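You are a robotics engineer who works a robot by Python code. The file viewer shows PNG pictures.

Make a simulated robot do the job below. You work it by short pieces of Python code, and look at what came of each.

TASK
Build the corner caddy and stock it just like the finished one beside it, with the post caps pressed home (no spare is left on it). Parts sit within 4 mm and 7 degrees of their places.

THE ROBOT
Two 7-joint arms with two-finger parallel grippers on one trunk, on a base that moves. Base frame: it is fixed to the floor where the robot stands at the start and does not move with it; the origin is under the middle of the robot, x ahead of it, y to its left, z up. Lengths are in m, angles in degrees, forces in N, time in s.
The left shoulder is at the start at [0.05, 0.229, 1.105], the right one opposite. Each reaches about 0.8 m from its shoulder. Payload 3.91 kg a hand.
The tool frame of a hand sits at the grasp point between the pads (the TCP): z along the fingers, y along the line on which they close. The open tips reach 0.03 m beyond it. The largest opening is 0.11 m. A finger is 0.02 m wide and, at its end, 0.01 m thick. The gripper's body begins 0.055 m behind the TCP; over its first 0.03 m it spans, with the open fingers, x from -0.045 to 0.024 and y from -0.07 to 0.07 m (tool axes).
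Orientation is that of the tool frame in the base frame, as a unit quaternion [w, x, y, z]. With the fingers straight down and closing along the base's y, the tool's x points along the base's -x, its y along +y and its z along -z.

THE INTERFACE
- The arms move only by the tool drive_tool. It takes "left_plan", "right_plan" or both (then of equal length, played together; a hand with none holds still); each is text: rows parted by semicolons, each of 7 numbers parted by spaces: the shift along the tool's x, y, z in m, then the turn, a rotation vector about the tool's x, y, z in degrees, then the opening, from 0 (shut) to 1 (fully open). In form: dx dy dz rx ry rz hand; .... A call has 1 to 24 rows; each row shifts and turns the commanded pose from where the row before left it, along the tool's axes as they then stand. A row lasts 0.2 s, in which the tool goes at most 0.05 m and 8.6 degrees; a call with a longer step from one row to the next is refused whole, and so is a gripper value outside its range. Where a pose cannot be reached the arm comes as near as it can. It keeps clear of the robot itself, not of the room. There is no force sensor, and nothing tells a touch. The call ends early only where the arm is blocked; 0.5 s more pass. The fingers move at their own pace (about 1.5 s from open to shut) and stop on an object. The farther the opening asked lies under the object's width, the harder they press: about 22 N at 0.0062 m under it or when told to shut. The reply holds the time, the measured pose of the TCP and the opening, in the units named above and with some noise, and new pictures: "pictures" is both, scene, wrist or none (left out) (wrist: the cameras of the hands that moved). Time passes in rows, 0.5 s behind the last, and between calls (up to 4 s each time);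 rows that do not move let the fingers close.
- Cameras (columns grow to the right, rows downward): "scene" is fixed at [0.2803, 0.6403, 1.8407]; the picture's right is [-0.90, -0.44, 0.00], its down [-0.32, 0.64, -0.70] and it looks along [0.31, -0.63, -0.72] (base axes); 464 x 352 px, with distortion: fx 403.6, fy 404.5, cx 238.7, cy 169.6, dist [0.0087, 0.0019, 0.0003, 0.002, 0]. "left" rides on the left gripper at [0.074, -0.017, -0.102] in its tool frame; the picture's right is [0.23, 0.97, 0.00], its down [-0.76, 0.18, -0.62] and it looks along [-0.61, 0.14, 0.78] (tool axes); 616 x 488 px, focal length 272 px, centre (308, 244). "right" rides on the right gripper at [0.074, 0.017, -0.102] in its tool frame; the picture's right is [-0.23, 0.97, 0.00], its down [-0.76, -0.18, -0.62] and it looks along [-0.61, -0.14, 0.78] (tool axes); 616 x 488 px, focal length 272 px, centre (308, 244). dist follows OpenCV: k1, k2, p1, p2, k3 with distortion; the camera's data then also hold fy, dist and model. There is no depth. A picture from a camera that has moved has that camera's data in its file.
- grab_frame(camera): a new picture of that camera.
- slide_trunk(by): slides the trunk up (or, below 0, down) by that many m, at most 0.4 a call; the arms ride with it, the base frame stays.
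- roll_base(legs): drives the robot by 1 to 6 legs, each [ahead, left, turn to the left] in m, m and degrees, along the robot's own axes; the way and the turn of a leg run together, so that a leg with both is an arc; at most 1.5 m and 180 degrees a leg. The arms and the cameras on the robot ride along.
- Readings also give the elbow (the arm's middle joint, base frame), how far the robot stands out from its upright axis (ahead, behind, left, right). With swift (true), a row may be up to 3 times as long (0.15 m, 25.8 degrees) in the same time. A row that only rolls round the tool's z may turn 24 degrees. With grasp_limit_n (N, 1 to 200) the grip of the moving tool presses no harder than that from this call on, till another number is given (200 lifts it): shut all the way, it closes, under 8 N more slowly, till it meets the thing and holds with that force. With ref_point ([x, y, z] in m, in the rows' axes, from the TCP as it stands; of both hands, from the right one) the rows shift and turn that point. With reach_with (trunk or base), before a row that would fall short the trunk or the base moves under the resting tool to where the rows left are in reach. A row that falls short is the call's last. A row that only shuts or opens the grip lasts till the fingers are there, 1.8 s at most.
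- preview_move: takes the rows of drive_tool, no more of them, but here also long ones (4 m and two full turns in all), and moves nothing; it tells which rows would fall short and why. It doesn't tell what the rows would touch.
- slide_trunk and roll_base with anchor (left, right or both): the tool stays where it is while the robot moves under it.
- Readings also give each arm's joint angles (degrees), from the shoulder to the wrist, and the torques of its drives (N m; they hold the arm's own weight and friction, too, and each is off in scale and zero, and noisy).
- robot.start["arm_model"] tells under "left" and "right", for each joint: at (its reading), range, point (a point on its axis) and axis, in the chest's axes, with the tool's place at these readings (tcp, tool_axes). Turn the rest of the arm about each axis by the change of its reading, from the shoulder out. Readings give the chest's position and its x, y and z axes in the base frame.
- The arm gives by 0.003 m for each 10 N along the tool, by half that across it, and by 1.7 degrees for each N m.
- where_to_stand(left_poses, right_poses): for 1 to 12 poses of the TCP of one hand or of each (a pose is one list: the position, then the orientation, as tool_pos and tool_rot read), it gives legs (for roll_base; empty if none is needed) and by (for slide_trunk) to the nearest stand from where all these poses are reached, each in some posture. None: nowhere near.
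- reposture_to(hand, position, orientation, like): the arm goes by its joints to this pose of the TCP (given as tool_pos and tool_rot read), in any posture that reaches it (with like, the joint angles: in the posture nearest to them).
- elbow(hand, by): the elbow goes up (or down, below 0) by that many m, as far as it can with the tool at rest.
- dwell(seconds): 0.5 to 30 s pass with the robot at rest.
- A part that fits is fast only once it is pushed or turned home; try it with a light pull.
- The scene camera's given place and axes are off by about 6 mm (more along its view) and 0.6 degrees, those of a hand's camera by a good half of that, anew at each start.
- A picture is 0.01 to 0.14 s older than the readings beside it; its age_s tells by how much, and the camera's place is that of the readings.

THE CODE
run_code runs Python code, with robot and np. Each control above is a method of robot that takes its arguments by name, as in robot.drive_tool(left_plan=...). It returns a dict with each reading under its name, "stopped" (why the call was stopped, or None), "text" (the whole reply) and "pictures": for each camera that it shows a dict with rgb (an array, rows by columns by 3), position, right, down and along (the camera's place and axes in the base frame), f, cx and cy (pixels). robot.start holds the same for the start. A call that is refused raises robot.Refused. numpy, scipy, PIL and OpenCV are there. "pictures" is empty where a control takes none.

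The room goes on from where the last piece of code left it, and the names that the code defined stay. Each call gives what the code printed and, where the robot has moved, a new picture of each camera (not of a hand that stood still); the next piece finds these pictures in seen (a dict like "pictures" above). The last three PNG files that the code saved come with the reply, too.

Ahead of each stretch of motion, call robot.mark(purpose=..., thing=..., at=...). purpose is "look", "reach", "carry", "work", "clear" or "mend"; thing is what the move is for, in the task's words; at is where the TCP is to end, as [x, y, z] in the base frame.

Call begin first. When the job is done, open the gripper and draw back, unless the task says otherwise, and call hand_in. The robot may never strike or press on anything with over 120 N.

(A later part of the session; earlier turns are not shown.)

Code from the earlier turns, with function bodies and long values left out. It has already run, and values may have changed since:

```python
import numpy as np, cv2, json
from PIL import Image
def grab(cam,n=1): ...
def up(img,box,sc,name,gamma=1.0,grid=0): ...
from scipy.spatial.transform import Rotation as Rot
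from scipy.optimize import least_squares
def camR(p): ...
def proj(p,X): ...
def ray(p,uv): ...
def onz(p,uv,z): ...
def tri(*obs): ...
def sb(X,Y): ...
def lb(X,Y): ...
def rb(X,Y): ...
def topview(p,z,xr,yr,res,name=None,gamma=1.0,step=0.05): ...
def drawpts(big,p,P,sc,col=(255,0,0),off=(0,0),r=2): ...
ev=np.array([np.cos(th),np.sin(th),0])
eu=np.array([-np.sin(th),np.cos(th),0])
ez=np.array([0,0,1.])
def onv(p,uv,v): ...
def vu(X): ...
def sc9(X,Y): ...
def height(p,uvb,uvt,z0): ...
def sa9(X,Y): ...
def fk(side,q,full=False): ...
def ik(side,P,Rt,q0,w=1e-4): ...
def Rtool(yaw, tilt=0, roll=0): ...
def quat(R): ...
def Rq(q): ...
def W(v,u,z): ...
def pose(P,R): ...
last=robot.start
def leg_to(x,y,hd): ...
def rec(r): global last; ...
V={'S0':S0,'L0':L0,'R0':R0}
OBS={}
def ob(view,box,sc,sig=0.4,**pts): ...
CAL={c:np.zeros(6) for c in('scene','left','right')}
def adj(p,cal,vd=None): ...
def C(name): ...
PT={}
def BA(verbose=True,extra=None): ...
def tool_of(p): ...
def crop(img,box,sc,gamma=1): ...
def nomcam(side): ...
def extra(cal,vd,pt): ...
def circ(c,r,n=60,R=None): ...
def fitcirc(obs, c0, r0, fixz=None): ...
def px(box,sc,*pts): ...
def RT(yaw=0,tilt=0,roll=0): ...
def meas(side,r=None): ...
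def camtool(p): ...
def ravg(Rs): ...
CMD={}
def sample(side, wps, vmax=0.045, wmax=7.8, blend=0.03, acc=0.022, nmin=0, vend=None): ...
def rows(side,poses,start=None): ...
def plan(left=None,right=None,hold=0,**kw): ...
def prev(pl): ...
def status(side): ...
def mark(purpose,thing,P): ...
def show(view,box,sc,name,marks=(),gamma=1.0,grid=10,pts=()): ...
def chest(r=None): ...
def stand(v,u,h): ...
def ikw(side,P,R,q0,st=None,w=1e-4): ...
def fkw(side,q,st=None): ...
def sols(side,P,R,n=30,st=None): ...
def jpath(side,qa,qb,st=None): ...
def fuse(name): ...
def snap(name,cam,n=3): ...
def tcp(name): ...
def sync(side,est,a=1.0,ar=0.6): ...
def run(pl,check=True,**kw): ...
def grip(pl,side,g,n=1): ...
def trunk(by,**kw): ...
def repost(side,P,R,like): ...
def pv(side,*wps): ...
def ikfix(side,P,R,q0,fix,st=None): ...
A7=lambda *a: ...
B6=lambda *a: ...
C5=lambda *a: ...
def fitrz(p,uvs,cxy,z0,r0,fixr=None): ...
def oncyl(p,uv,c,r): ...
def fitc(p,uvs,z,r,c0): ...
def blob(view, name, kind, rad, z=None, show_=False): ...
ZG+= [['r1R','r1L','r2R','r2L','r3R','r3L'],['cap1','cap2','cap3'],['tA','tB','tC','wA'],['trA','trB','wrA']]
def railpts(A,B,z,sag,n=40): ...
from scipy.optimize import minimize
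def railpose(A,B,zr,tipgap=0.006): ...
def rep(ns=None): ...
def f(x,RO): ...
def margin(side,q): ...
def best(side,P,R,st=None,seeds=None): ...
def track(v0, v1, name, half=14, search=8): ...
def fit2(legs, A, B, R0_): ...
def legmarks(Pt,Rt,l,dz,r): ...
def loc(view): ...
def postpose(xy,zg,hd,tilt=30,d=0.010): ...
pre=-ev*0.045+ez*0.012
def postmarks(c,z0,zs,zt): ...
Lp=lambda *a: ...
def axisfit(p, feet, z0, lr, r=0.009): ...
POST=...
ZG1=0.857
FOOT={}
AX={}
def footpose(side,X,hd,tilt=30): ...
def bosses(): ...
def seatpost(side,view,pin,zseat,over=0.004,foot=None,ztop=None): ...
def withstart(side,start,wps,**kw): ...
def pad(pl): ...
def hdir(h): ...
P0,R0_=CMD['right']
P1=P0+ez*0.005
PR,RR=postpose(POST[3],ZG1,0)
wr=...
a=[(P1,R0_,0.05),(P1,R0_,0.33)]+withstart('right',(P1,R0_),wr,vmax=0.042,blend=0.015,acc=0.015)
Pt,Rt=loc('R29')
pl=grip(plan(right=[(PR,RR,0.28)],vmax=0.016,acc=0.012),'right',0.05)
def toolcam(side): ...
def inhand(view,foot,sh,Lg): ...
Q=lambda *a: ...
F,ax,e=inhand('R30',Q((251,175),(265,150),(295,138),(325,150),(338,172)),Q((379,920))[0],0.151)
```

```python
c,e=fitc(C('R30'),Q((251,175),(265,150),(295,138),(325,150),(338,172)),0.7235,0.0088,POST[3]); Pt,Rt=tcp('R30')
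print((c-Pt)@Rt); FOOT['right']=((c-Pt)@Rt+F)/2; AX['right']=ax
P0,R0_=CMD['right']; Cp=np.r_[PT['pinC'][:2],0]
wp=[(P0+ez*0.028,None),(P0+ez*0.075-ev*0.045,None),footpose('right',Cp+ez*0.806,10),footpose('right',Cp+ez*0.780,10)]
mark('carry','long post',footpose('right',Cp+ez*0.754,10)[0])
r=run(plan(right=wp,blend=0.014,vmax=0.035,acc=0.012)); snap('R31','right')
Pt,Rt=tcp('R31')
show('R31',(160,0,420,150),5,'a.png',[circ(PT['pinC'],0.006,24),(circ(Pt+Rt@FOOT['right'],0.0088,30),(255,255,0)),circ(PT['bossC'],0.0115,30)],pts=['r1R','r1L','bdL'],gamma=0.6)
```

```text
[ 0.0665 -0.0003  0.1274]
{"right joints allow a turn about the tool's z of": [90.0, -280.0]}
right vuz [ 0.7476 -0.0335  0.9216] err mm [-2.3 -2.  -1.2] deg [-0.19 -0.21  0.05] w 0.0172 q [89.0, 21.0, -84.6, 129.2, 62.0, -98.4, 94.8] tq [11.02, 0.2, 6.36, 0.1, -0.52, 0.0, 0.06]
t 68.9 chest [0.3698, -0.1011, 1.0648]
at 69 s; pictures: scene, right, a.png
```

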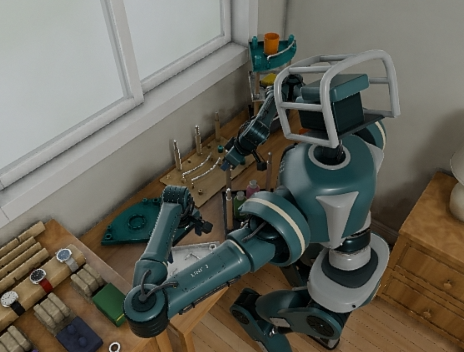

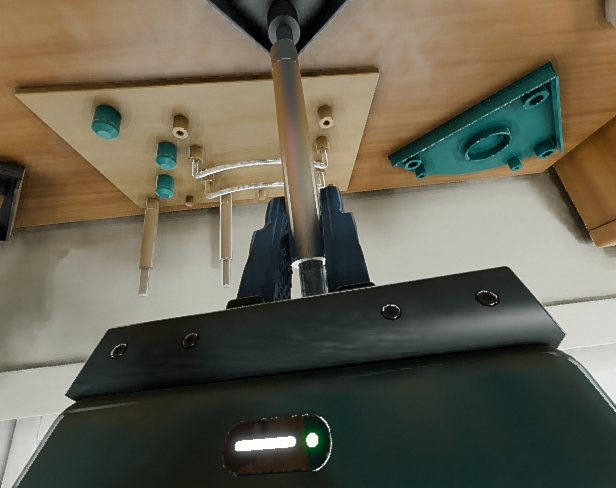

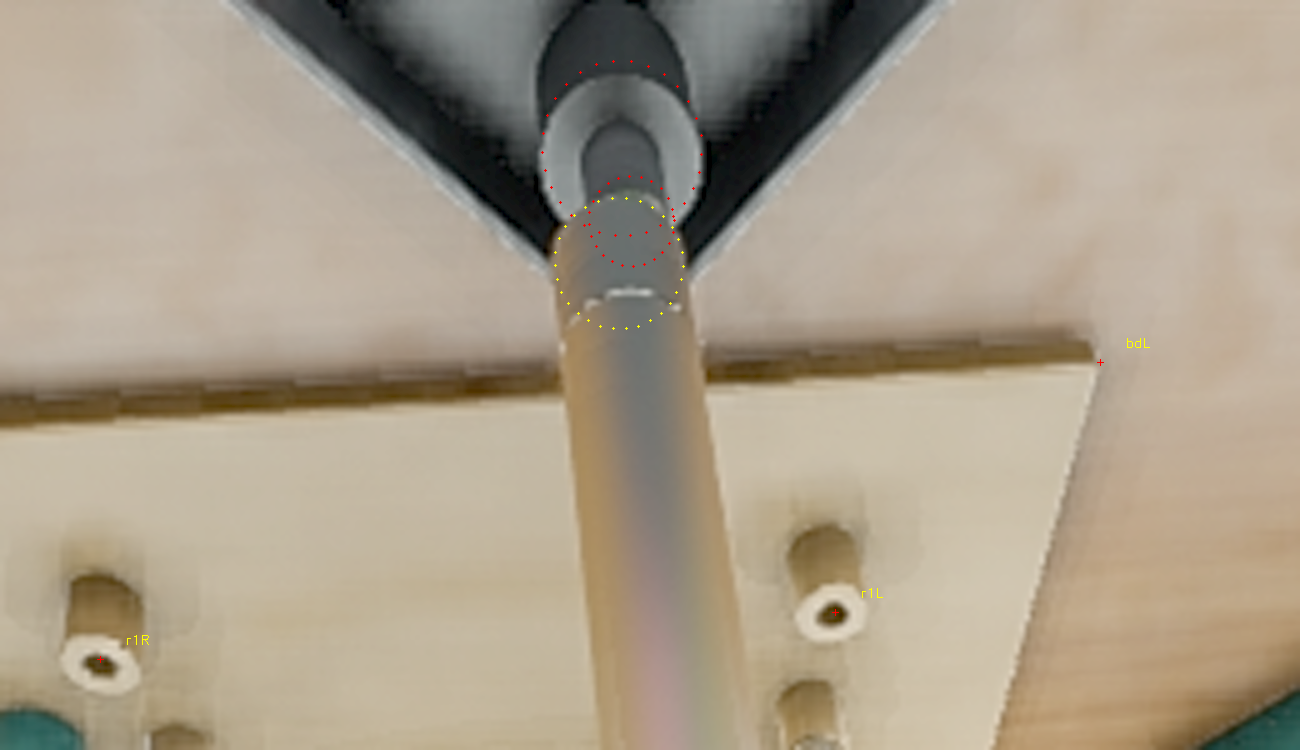

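```python
def dopost(side,view,k,bosspts,footpts,box,sc,boss,over=0.0065,rb=0.0115):
    p=C(view)
    c,e=fitc(p,px(box,sc,*bosspts),PT[boss][2],rb,PT[boss]); print('boss seen',vu(c-PT[boss])*1000,e)
    OBS[(view,boss)]=(proj(p,c)[0],0.3)
    Pt,Rt=loc(view); p=C(view)
    c,e=fitc(p,px(box,sc,*bosspts),PT[boss][2],rb,PT[boss])
    ft,e=fitc(p,px(box,sc,*footpts),(Pt+Rt@FOOT[side])[2],0.0088,c)
    print('foot-boss',vu(Pt+Rt@FOOT[side]-c)*1000,vu(ft-c)*1000,'axis',vu(Rt@AX[side]))
    assert np.linalg.norm((ft-c)[:2])<0.005
    return seatpost(side,view,c,PT[boss][2],over=over,foot=(2*ft+Pt+Rt@FOOT[side])/3)
ob('R31',(160,0),5,0.4,r1R=(100,665),r1L=(832,614))
r,f_=dopost('right','R31','C',((540,160),(550,115),(580,84),(620,74),(665,86),(693,120),(702,165),(555,210),(690,215)),((552,250),(572,215),(622,191),(665,207),(684,245)),(160,0),5,'bossC')
snap('R32','right'); Pt,Rt=tcp('R32'); print('foot z',(Pt+Rt@f_)[2],vu(Pt-CMD['right'][0])*1000)
Image.fromarray(np.hstack([crop(V[n]['rgb'],(240,0,360,290),3.5,0.6) for n in('R30','R31','R32')])).save('a.png')
up(V['L27']['rgb'],(130,5,475,250),4,'b.png',1.6,10)
```

```text
boss seen [ 1.5032 -0.2244  0.    ] 0.2241650195116609
R31 shift [-1.2  0.2 -0.1] res {'r1R': 0.2, 'r1L': 0.8, 'bossC': 0.4}
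foot-boss [-2.0854 -2.2346 24.9674] [-2.9925 -2.0737 24.9674] axis [-0.0035  0.0035  1.    ]
{"right joints allow a turn about the tool's z of": [90.0, -290.0]}
right vuz [ 0.7521 -0.0322  0.8947] err mm [ 1.8 -1.1  3.7] deg [ 0.05 -0.29 -0.07] w 0.0172 q [85.9, 21.0, -88.1, 128.6, 56.7, -96.4, 95.0] tq [8.34, -0.39, 3.24, 0.37, 0.58, 0.16, 0.06]
t 70.4 chest [0.3682, -0.1004, 1.0651]
foot z 0.7526598688255098 [ 2.1296 -1.5134  4.3422]
at 70 s; pictures: scene, right, a.png, b.png
```

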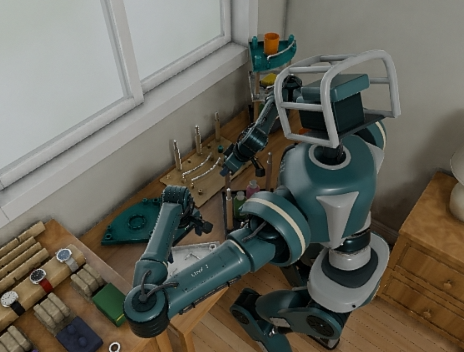

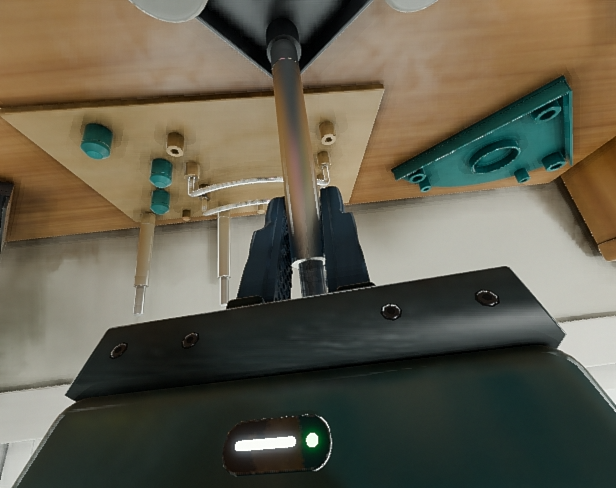

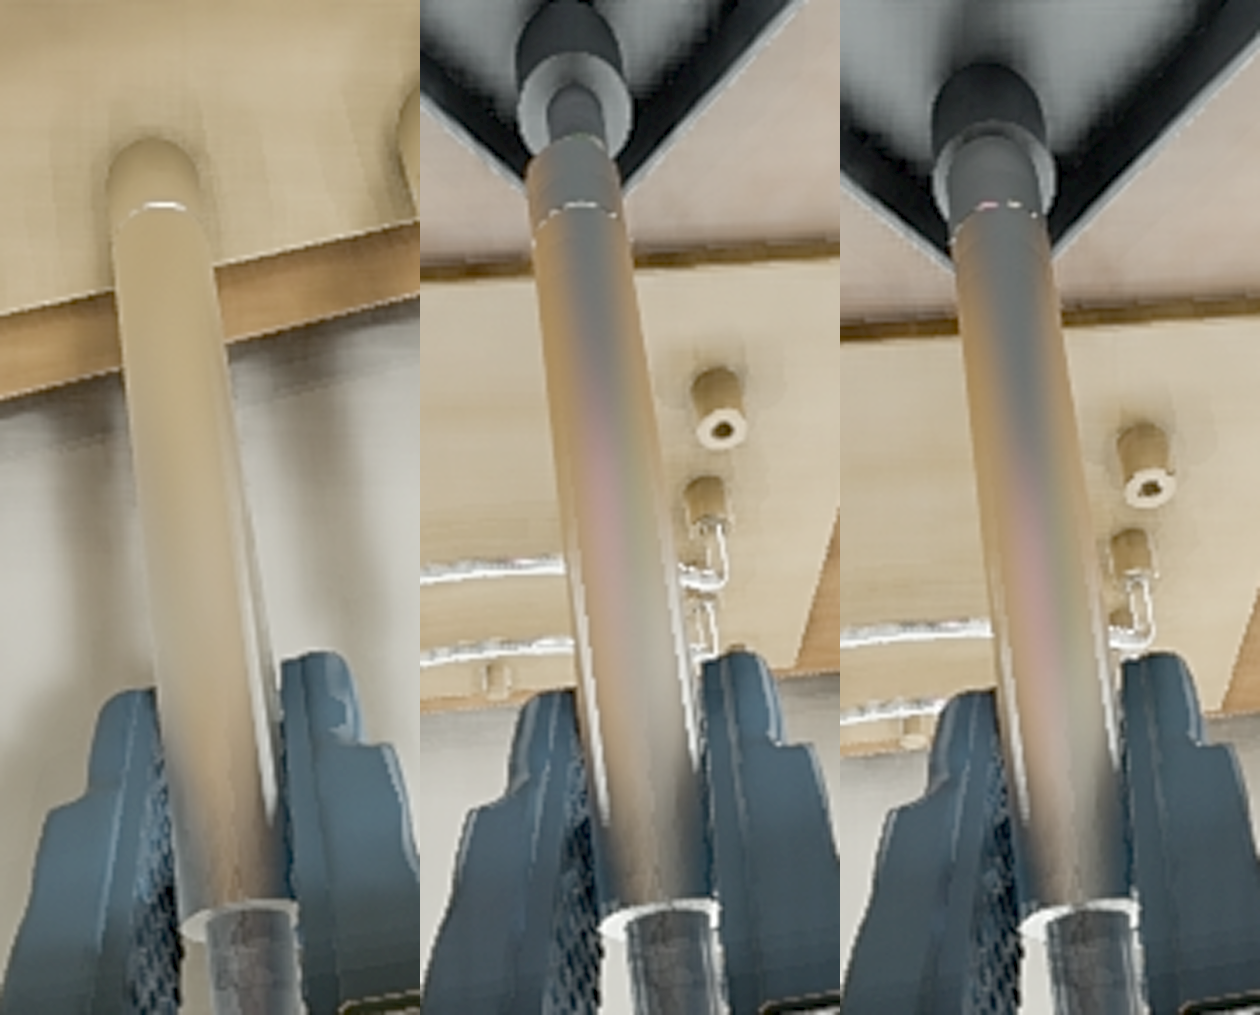

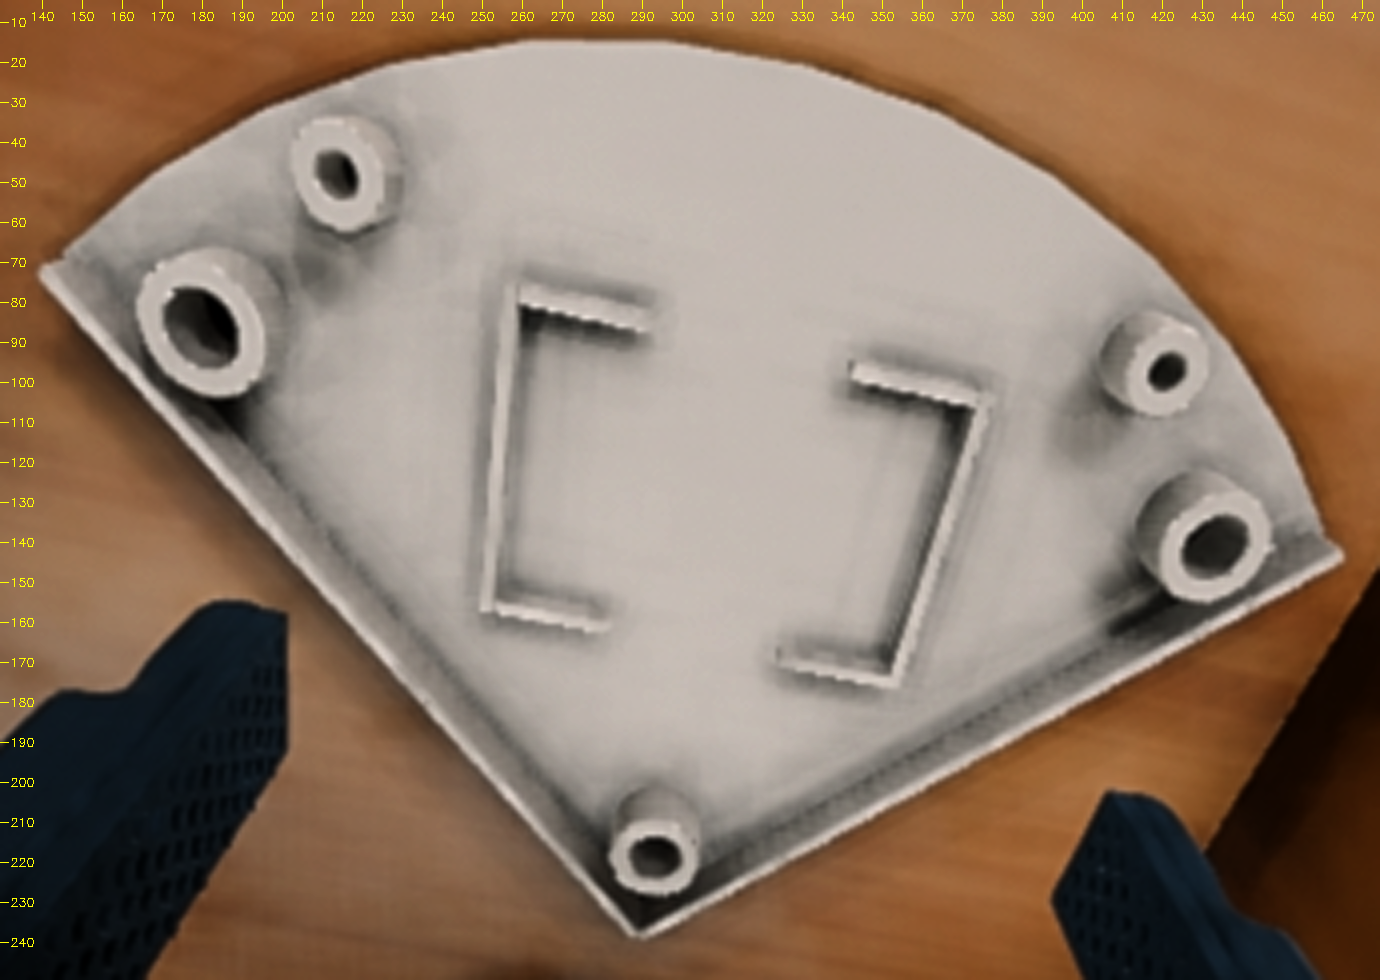

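```python
ob('L27',(130,5),4,0.3,wA=(200,325),wrA=(336,174),wrB=(1167,371),wB=(1214,544),wC=(654,857))
ob('L27',(130,5),4,0.6,k1=(505,290),k2=(480,611),k3=(989,405),k4=(898,688))
ob('R27',(200,0),5,0.7,k1=(940,483),k2=(712,672),k3=(1137,680))
ob('L1',(380,55),6,0.7,k1=(438,275),k2=(308,548),k3=(815,359),k4=(652,613))
ob('R8',(460,0),5,0.8,k2=(612,741))
ZG.append(['k1','k2','k3','k4'])
for k in list(OBS):
    if k[1].startswith('boss'): del OBS[k]
BA(False,extra=extra); rep(['wA','wB','wC','wrA','wrB','k1','k2','k3','k4','pinA','pinB','pinC'])
bosses()
p=C('L27')
print('plate top',fitrz(C('R27'),px((200,0),5,(652,385),(670,340),(715,320),(750,328)),PT['wA'],0.722,0.0115,0.0115),fitrz(C('L27'),px((130,5),4,(618,812),(635,792),(660,787),(688,800)),PT['wC'],0.722,0.0115,0.0115))
print([np.linalg.norm(PT[a]-PT[b]).round(4) for a,b in(('k1','k3'),('k2','k4'),('k1','k2'),('wA','wB'),('wA','wC'),('wB','wC'),('pinA','pinB'),('pinA','pinC'),('pinB','pinC'))])
```

```text
wA [0.6633 0.1594 0.7393] {'L1': 0.2, 'L0': 0.5, 'R0': 0.2, 'S0': 0.3, 'L2': 0.1, 'R8': 0.2, 'R27': 0.3, 'L27': 0.3}
wB [0.6575 0.3651 0.7393] {'L1': 0.3, 'L0': 0.0, 'S0': 0.2, 'L27': 0.1}
wC [0.7608 0.265  0.7393] {'L1': 0.2, 'L0': 0.6, 'R0': 0.4, 'S0': 0.3, 'L2': 0.3, 'L27': 0.1}
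wrA [0.6338 0.1841 0.7405] {'L1': 0.1, 'L0': 0.1, 'R0': 0.4, 'S0': 0.1, 'L2': 0.4, 'R8': 0.2, 'R27': 0.3, 'L27': 0.1}
wrB [0.6297 0.3392 0.7405] {'L1': 0.1, 'L0': 0.2, 'S0': 0.2, 'L2': 0.2, 'L27': 0.1}
k1 [0.646  0.2131 0.73  ] {'L27': 0.3, 'R27': 1.0, 'L1': 0.5}
k2 [0.7102 0.2148 0.73  ] {'L27': 0.4, 'R27': 0.4, 'L1': 0.5, 'R8': 0.4}
k3 [0.6439 0.3111 0.73  ] {'L27': 0.7, 'R27': 0.9, 'L1': 1.5}
k4 [0.7067 0.3131 0.73  ] {'L27': 0.3, 'L1': 0.7}
pinA [ 0.6527 -0.1311  0.7706] {'L1': 0.2, 'R1': 0.3, 'L0': 0.3, 'R0': 0.8, 'R2': 0.1, 'R8': 0.1, 'R12': 0.2}
pinB [0.6599 0.0751 0.7706] {'L1': 0.5, 'L0': 0.3, 'S0': 0.5, 'L2': 0.1, 'R8': 0.1, 'R12': 0.3}
pinC [ 0.7563 -0.0314  0.7707] {'L1': 0.3, 'R1': 0.2, 'S0': 0.4, 'L2': 0.3, 'R2': 0.3, 'R12': 0.4, 'R14': 0.3, 'R15': 0.7, 'R16': 0.1, 'R17': 0.9, 'L24': 0.2, 'R27': 0.5}
scene [ 1.05 -1.9   0.59] [-0.3  -0.24 -0.66]
left [0.1  2.79 3.26] [-0.1  -0.3  -0.04]
right [-0.41 -2.54 -1.76] [-0.02 -0.38 -0.1 ]
{'R15': [-0.2, -0.3, -0.3], 'R16': [0.3, -0.3, -0.4], 'R17': [-0.2, -0.3, 0.5], 'R18': [0.3, -1.1, -0.1], 'R19': [0.9, -0.5, 0.1], 'L22': [-0.1, 0.1, -0.0], 'R22': [-0.5, -0.1, -0.4], 'L24': [0.0, 0.9, -0.1], 'R27': [-0.5, -0.2, -0.6], 'R29': [-0.2, 0.2, 0.2], 'R31': [-0.1, 0.3, -0.1], 'L27': [0.1, 0.4, -0.6]}
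plate top (array([0.7238, 0.0115]), np.float64(0.23041107134526032)) (array([0.7242, 0.0115]), np.float64(0.360336280041206))
[np.float64(0.098), np.float64(0.0984), np.float64(0.0642), np.float64(0.2058), np.float64(0.1437), np.float64(0.1438), np.float64(0.2063), np.float64(0.1438), np.float64(0.1436)]
at 70 s; pictures: none, as the robot has not moved
```

```python
def yawof(A,B): d=B-A; return np.degrees(np.arctan2(-d@ev,d@eu))
yw=yawof(PT['wA'],PT['wB']); Rw=RT(yw); print(yw,yawof(PT['pinA'],PT['pinB']))
WG=np.mean([PT[k] for k in('k1','k2','k3','k4')],0)+hdir(yw)*0.004; WG[2]=0.754
sync('left',tcp('L27'),1.0,0.8); CMD['left']=(CMD['left'][0],CMD['left'][1])
P0,R0_=CMD['right']; P1=P0+ez*0.005
wr=[(P1-hdir(10)*0.022+ez*0.075,RT(12,26),0.4),(W(0.73,-0.10,1.005),RT(30,30),0.7),(W(0.71,-0.24,1.0),RT(62,42),1.0),(W(0.70,-0.29,0.945),RT(78,50),1.0)]
a=[(P1,R0_,0.05),(P1,R0_,0.33)]+withstart('right',(P1,R0_),wr,vmax=0.042,blend=0.02,acc=0.015)
b=sample('left',[(WG+ez*0.02,Rw,1.0)],nmin=len(a)-4,vmax=0.02,acc=0.004)
pl=pad({'right':a,'left':b})
mark('reach','white shelf',WG)
r=run(pl); snap('R33','right'); snap('L33','left')
def tips(z): return [circ(np.r_[PT['pin'+k][:2],z],0.006,24) for k in 'ABC']
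show('R33',(150,60,470,310),4,'a.png',tips(0.944)+[circ(np.r_[PT['pin'+k][:2],0.9055],0.009,24) for k in 'ABC'])
show('L33',(20,0,616,300),2.3,'b.png',pts=['wA','wB','wC','wrA','wrB','k1','k2','k3','k4'],gamma=1.4)
```

```text
1.6103960131435153 -2.018037369177947
{"left joints allow a turn about the tool's z of": [50.0, -290.0], "right joints allow a turn about the tool's z of": [260.0, -110.0]}
right vuz [ 0.7019 -0.2899  0.9439] err mm [ 1.9  0.1 -1.1] deg [ 0.23 -0.23  0.08] w 0.1087 q [71.8, 100.8, -73.8, 128.1, 135.7, -58.0, -64.9] tq [3.19, 3.06, 6.34, -0.09, 0.53, 0.29, 0.07]
left vuz [0.6794 0.2642 0.7762] err mm [-1.3  1.1  2.2] deg [-0.01  0.11  0.22] w 0.1086 q [77.8, 76.1, -100.4, 134.3, -108.0, 76.4, -117.7] tq [3.08, 0.91, 6.09, 2.54, -0.06, -0.04, -0.07]
t 74.0 chest [0.3689, -0.1014, 1.066]
at 74 s; pictures: scene, right, left, a.png, b.png
```

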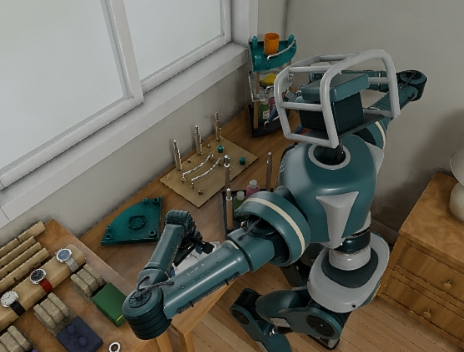

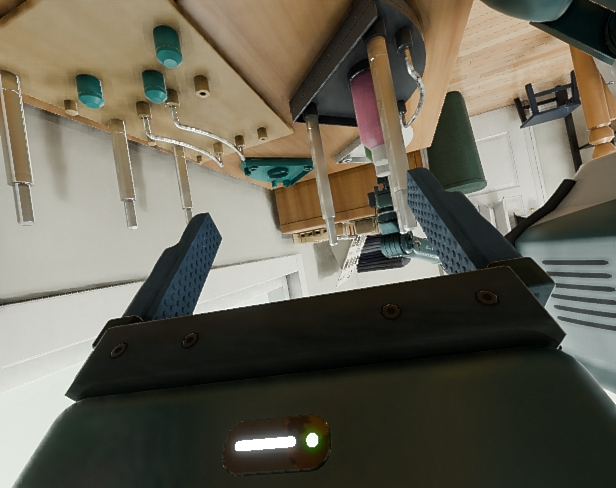

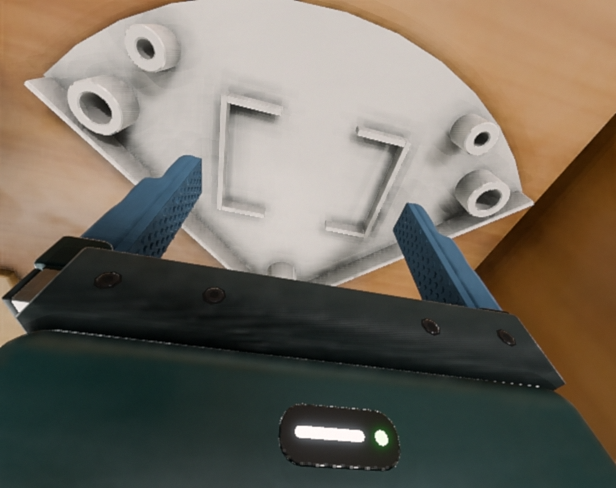

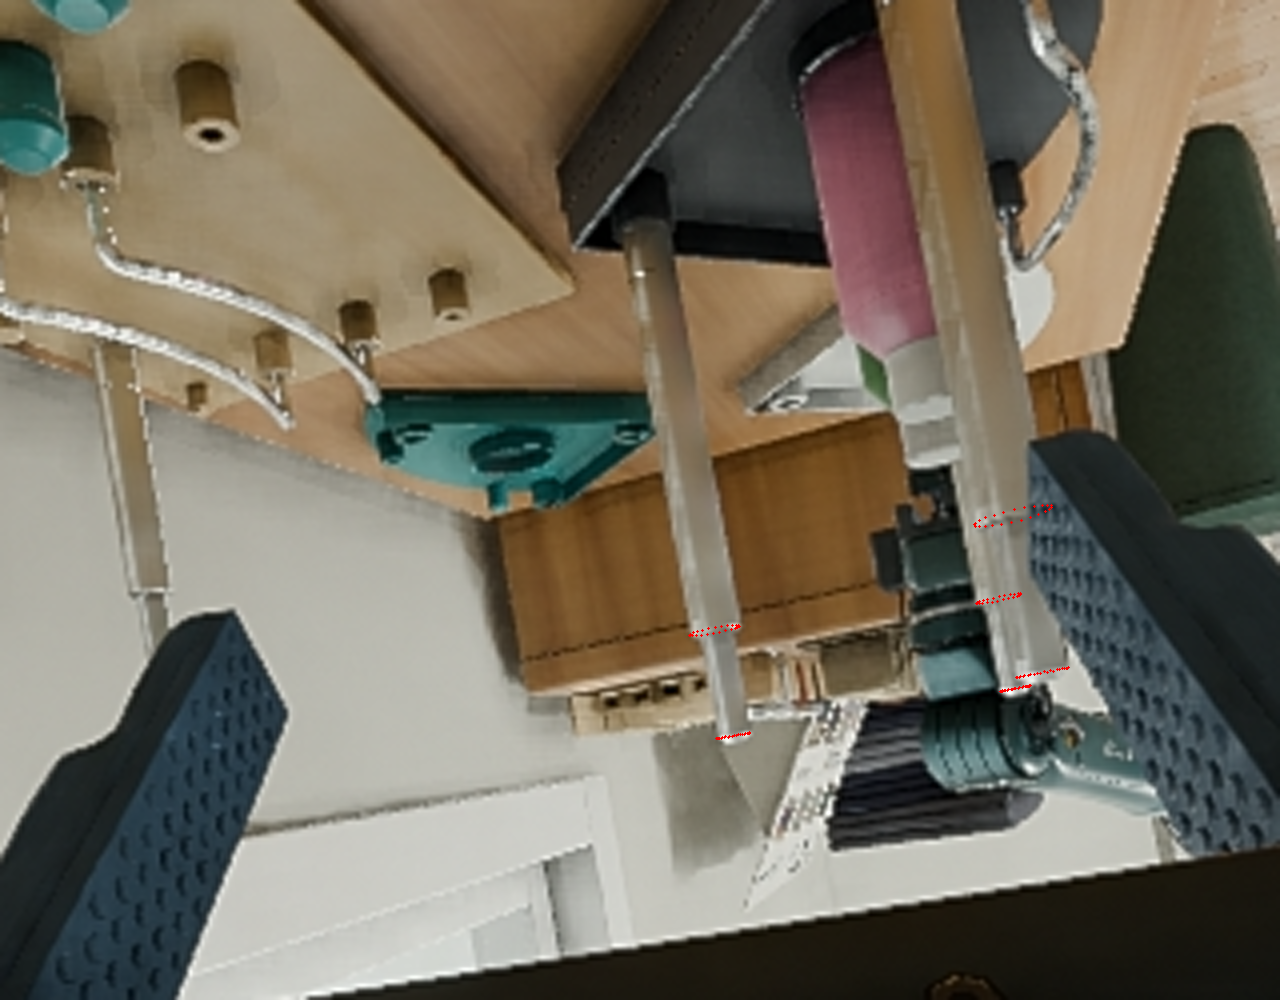

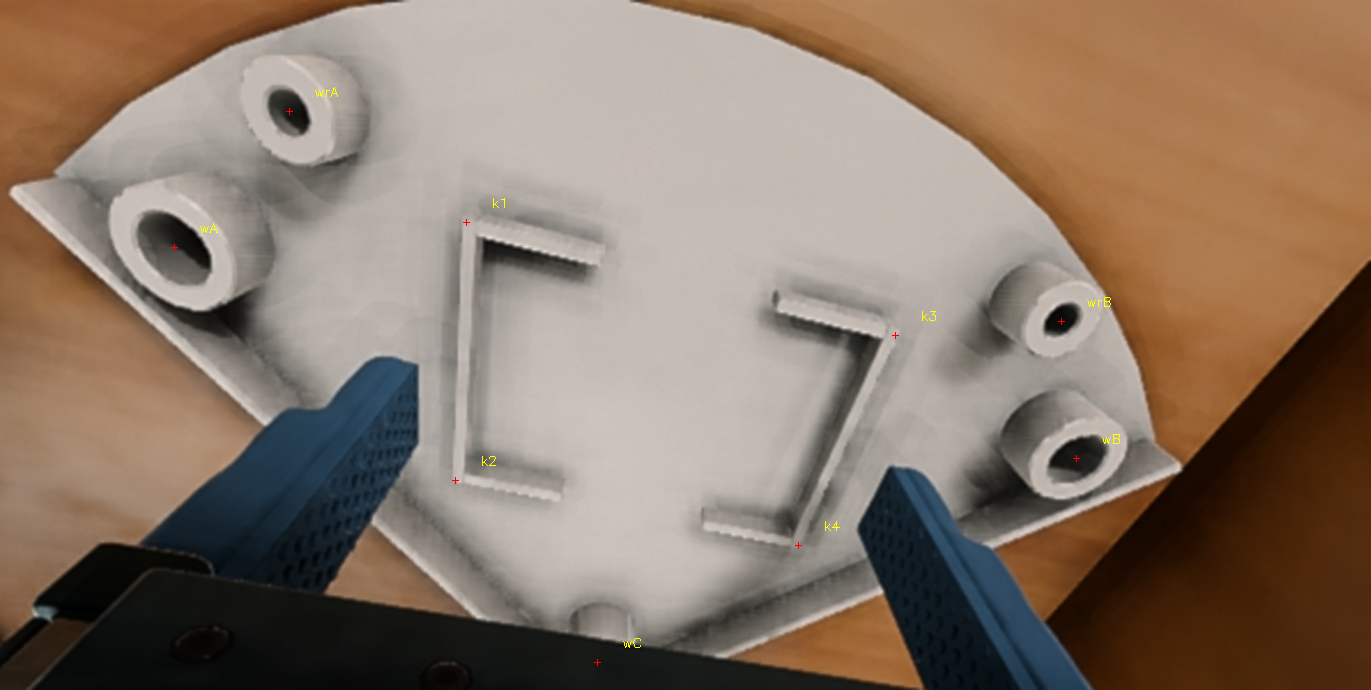

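```python
ob('L33',(20,0),2.3,0.35,wA=(174,246),wrA=(288,110),wrB=(1062,319),wB=(1077,457))
Pt,Rt=loc('L33'); sync('left',(Pt,Rt),1.0,0.8)
r=run(plan(left=[(WG+ez*0.007,Rw),(WG-ez*0.0015,Rw)],vmax=0.008,acc=0.006,vend=0.002)); snap('L34','left')
show('L34',(0,0,616,300),2.3,'b.png',pts=['wA','wB','wC','wrA','wrB','k1','k2','k3','k4'],gamma=1.4)
print(vu(V['L34']['tool'][0]-CMD['left'][0])*1000)
```

```text
L33 shift [ 0.3  0.2 -0.1] res {'wA': 0.2, 'wrA': 0.3, 'wrB': 0.2, 'wB': 0.1}
{"left joints allow a turn about the tool's z of": [50.0, -290.0]}
left vuz [0.6798 0.2634 0.7552] err mm [-0.9  0.2  2.7] deg [ 0.01 -0.11  0.11] w 0.1086 q [74.9, 74.9, -101.8, 132.6, -111.4, 73.6, -117.2] tq [1.53, 1.72, 3.13, 2.11, -0.22, -0.14, -0.17]
t 75.2 chest [0.3685, -0.1016, 1.0662]
[-0.9645 -0.1333  1.8728]
at 75 s; pictures: scene, left, b.png
```

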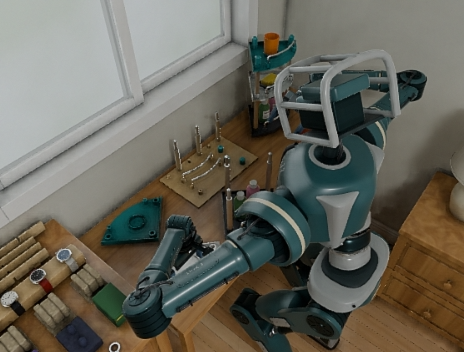

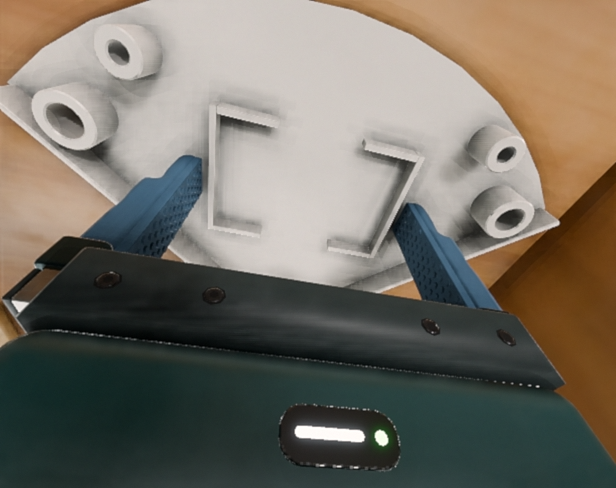

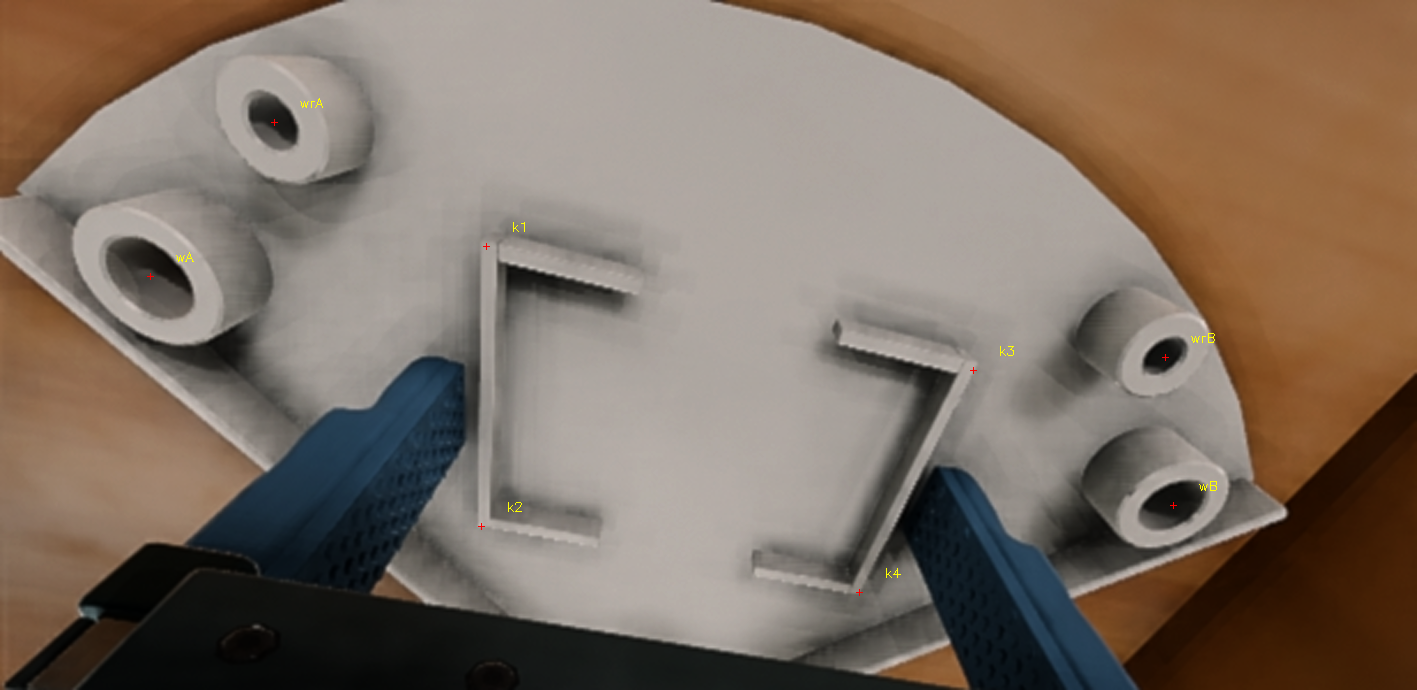

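```python
P0,R0_=CMD['left']; P1=P0+ez*0.002
r=run({'left':[(P1,R0_,1.0),(P1,R0_,0.75)]}); snap('L35','left')
if 0.093<last['left_gripper_width']<0.101:
    mark('carry','white shelf',W(0.677,-0.029,0.94))
    r=run(plan(left=[(P1+ez*0.03,None)],vmax=0.012,acc=0.006)); snap('L36','left')
    a=crop(V['L35']['rgb'],(0,0,616,290),2.2,1.4); b=crop(V['L36']['rgb'],(0,0,616,290),2.2,1.4)
    Image.fromarray(np.vstack([a,b])).save('a.png')
```

```text
{"left joints allow a turn about the tool's z of": [50.0, -290.0]}
left vuz [0.6794 0.2635 0.7553] err mm [-1.3  0.3  0.8] deg [ 0.03 -0.23  0.11] w 0.0986 q [74.9, 75.1, -101.8, 132.8, -111.5, 73.7, -117.2] tq [2.73, 1.94, 4.64, 2.44, -0.15, 0.06, -0.05]
t 75.9 chest [0.3687, -0.1016, 1.066]
{"left joints allow a turn about the tool's z of": [50.0, -290.0]}
left vuz [0.68   0.2619 0.7829] err mm [-0.7 -1.3 -1.6] deg [ 0.   -0.    0.22] w 0.0987 q [77.9, 76.6, -98.8, 135.1, -106.9, 77.6, -117.7] tq [4.14, 0.41, 6.96, 2.78, -0.09, 0.01, -0.05]
t 77.2 chest [0.369, -0.1013, 1.066]
at 77 s; pictures: scene, left, a.png
```

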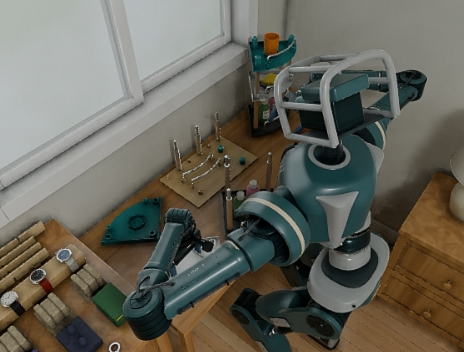

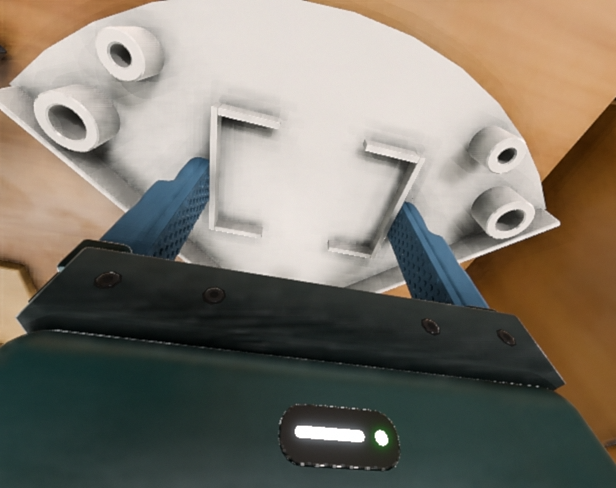

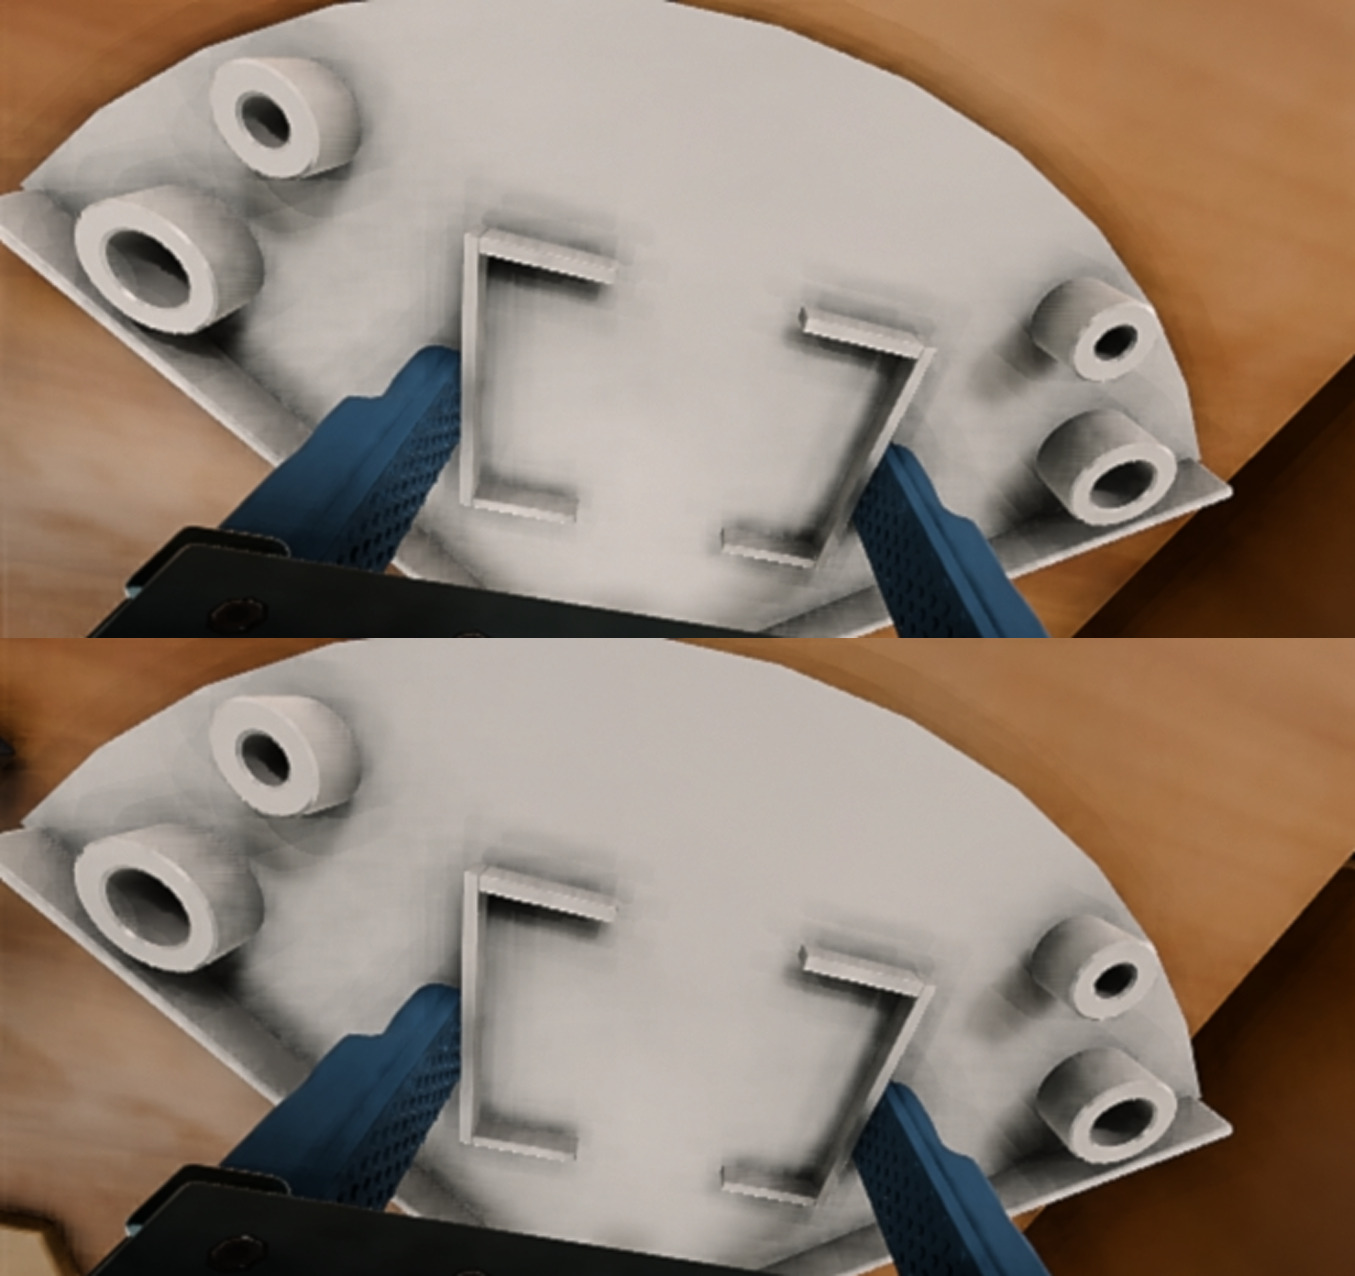

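```python
def inhand_shelf(view,obs,model):
    # rigid pose of a level shelf (model: name -> point as it lay) in the tool frame
    side=V[view]['cam']; Pt,Rt=V[view]['tool']; p=toolcam(side); ns=list(obs); M=np.array([model[n] for n in ns]); m0=M.mean(0)
    def T(x,X): return ((X-m0)@Rot.from_rotvec(x[3:]).as_matrix().T+m0+x[:3]-Pt)@Rt
    f=lambda x:np.r_[((proj(p,T(x,M))-np.array([obs[n] for n in ns]))/0.35).ravel(),x[2]/0.001,x[3:5]/np.radians(0.1)]
    o=least_squares(f,np.zeros(6),x_scale=.001); print('shift',vu(o.x[:3])*1000,np.degrees(o.x[3:]),'res',(o.fun[:2*len(ns)]*.35).round(1))
    return {n:T(o.x,X) for n,X in model.items()},ez@Rot.from_rotvec(o.x[3:]).as_matrix().T@Rt
WM={n:PT[n].copy() for n in('wA','wB','wC','wrA','wrB','k1','k2','k3','k4')}
WH,WN=inhand_shelf('L35',dict(zip(('wA','wrA','wrB','wB'),px((0,0),2.2,(147,268),(266,120),(1115,343),(1121,484)))),WM)
print({n:(v*1000).round(1) for n,v in WH.items()},WN)
def fit3(H,N,targets,Rguess):
    R=Rot.from_rotvec(np.cross(Rguess@N,ez)).as_matrix()@Rguess
    a=np.array([R@h for h in H]); b=np.array(targets); a0=a-a.mean(0); b0=b-b.mean(0)
    t=np.arctan2((a0[:,0]*b0[:,1]-a0[:,1]*b0[:,0]).sum(),(a0[:,:2]*b0[:,:2]).sum()); R=Rot.from_rotvec([0,0,t]).as_matrix()@R
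    return b.mean(0)-R@np.mean(H,0),R
ZS1=PT['bossA'][2]+0.151; THK=PT['wA'][2]-0.720; print(ZS1,THK)
TG=[np.r_[PT['pin'+k][:2],ZS1+THK] for k in 'ABC']
Pw,Rw2=fit3([WH['w'+k] for k in 'ABC'],WN,TG,RT(-2)); print(vu(Pw))
sync('left',V['L36']['tool'],0.6,0.6)
P0,R0_=CMD['left']
wp=[(np.r_[P0[:2],1.0]+ev*0.01,None),(np.r_[Pw[:2],1.003],Rw2),(Pw+ez*0.049,None)]
pl=plan(left=wp,blend=0.025,vmax=0.032,acc=0.01)
for p_ in pl['left']: print(vu(p_[0]).round(3),end=' ')
prev(pl)
```

```text
shift [-0.0594  0.5202 -0.1643] [-0.0588  0.0007  0.0157] res [ 0.2 -0.3 -0.2  0.2 -0.3  0.3  0.4 -0.2]
{'wA': array([  19.2, -102.7,   15.2]), 'wB': array([ 18.8, 103. ,  15.4]), 'wC': array([-81.4,  -0.1,  15.5]), 'wrA': array([ 48. , -77.1,  14. ]), 'wrB': array([47.4, 78. , 14.2]), 'k1': array([ 34.9, -48.5,  24.6]), 'k2': array([-29.3, -48.7,  24.6]), 'k3': array([34.1, 49.5, 24.6]), 'k4': array([-28.8,  49.6,  24.8])} [-0.0023  0.001  -1.    ]
0.906261882832333 0.019286709207985475
[ 0.6752 -0.0287  0.9409]
[0.68  0.262 0.791] [0.681 0.262 0.809] [0.682 0.262 0.835] [0.684 0.262 0.866] [0.685 0.262 0.897] [0.687 0.262 0.928] [0.688 0.262 0.958] [0.689 0.26  0.987] [0.689 0.242 1.   ] [0.687 0.212 1.001] [0.686 0.181 1.001] [0.684 0.15  1.001] [0.683 0.12  1.001] [0.681 0.089 1.002] [0.68  0.058 1.002] [0.678 0.027 1.002] [ 0.677 -0.001  1.003] [ 0.675 -0.023  1.003] [ 0.675 -0.029  0.996] [ 0.675 -0.029  0.99 ] 20 rows: every row is in reach
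at 77 s; pictures: scene
```

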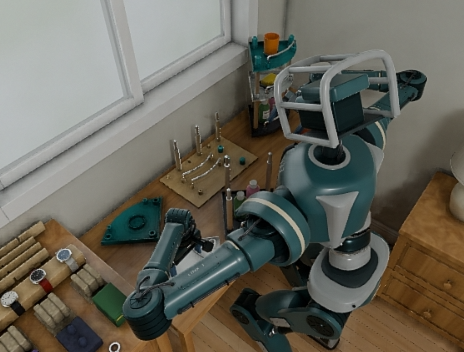

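```python
mark('carry','white shelf',Pw)
r=run(pl); snap('L37','left'); snap('R37','right'); snap('S37','scene',4)
Pt,Rt=tcp('L37'); print([vu(Pt+Rt@WH['w'+k]-t)*1000 for k,t in zip('ABC',TG)])
def holemarks(Pt,Rt,H,pre='w'): return [(circ(Pt+Rt@H[pre+k],0.0113,24),(0,255,0)) for k in 'ABC']+[(circ(Pt+Rt@H[pre+k]-ez*THK,0.0066,24),(0,255,0)) for k in 'ABC']
show('R37',(280,180,470,300),7,'a.png',tips(0.944)+holemarks(Pt,Rt,WH),gamma=1.3)
print(V['R37']['tool'][0]-V['R33']['tool'][0])
```

```text
{"left joints allow a turn about the tool's z of": [90.0, -310.0]}
left vuz [ 0.6733 -0.0284  0.9896] err mm [-1.8  0.3 -0.3] deg [ 0.31 -0.06 -0.11] w 0.0987 q [108.9, 14.3, -84.3, 115.9, -69.3, 91.5, -79.4] tq [6.45, 0.43, 7.79, -0.83, -0.18, -0.11, -0.06]
t 81.6 chest [0.3699, -0.1015, 1.0664]
[array([-2.4852,  0.6872, 48.347 ]), array([-2.2211,  0.1467, 49.3962]), array([-2.0914,  0.0496, 49.0096])]
[-0.0001 -0.0011 -0.0006]
at 82 s; pictures: scene, left, a.png
```

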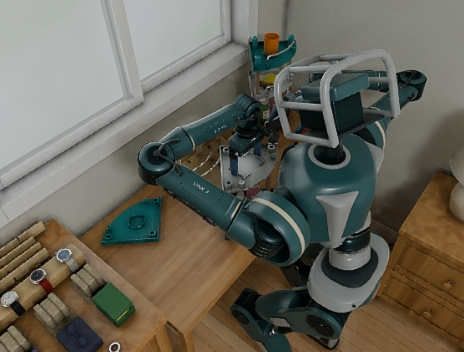

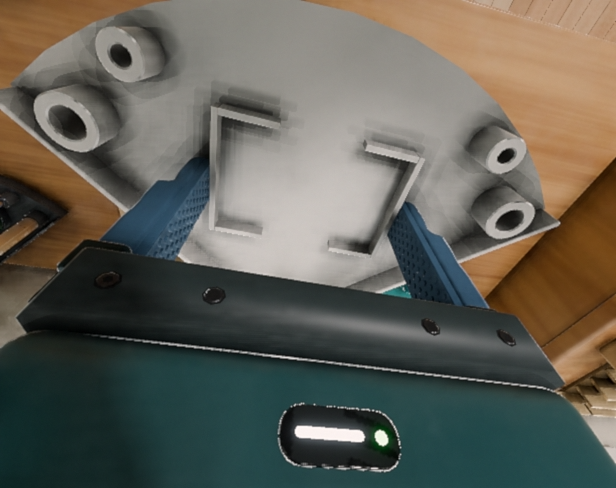

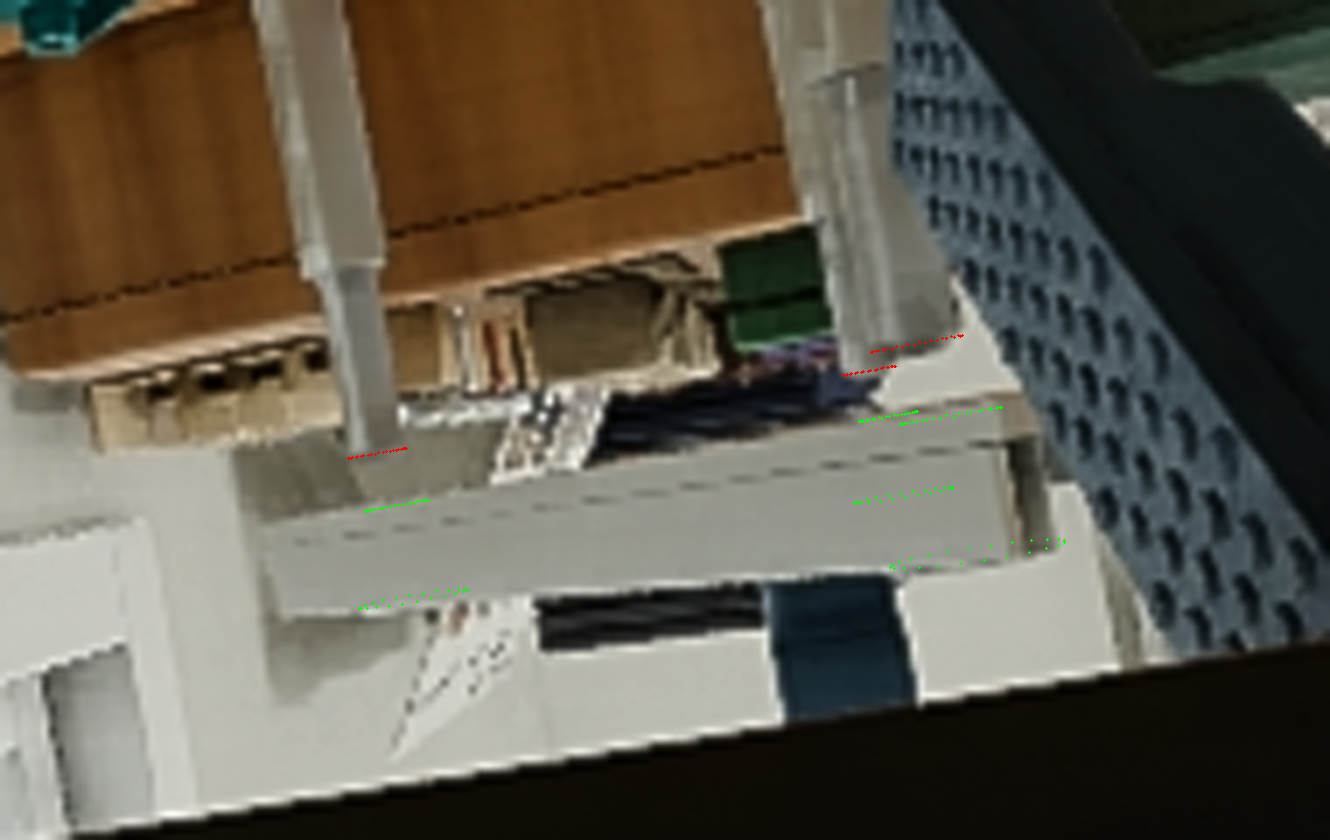

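```python
sync('left',(Pt+ev*0.0003+eu*0.0004,Rt),1.0,0.9)
r=run(plan(left=[(Pw+ez*0.0435,Rw2),(Pw+ez*0.033,Rw2)],vmax=0.005,acc=0.004,blend=0.002)); snap('L38','left'); snap('R38','right')
Pt,Rt=tcp('L38'); print([vu(Pt+Rt@WH['w'+k]-t)*1000 for k,t in zip('ABC',TG)])
show('R38',(280,180,470,300),7,'a.png',tips(0.944)+holemarks(Pt,Rt,WH),gamma=1.3)
Image.fromarray(np.vstack([crop(V[n]['rgb'],(0,0,616,290),2.2,1.0) for n in('L37','L38')])).save('b.png')
```

```text
{"left joints allow a turn about the tool's z of": [90.0, -310.0]}
left vuz [ 0.6773 -0.0277  0.9734] err mm [ 2.2  1.1 -0.5] deg [-0.05  0.14 -0.34] w 0.0987 q [107.1, 14.5, -85.7, 116.4, -71.4, 90.1, -79.6] tq [6.69, 0.92, 7.99, -0.83, -0.14, -0.05, -0.15]
t 83.0 chest [0.3698, -0.1015, 1.0664]
[array([ 1.2891,  1.0319, 32.6322]), array([ 2.1324,  0.472 , 32.5283]), array([ 1.9613,  0.1027, 32.3229])]
at 83 s; pictures: scene, left, a.png, b.png
```

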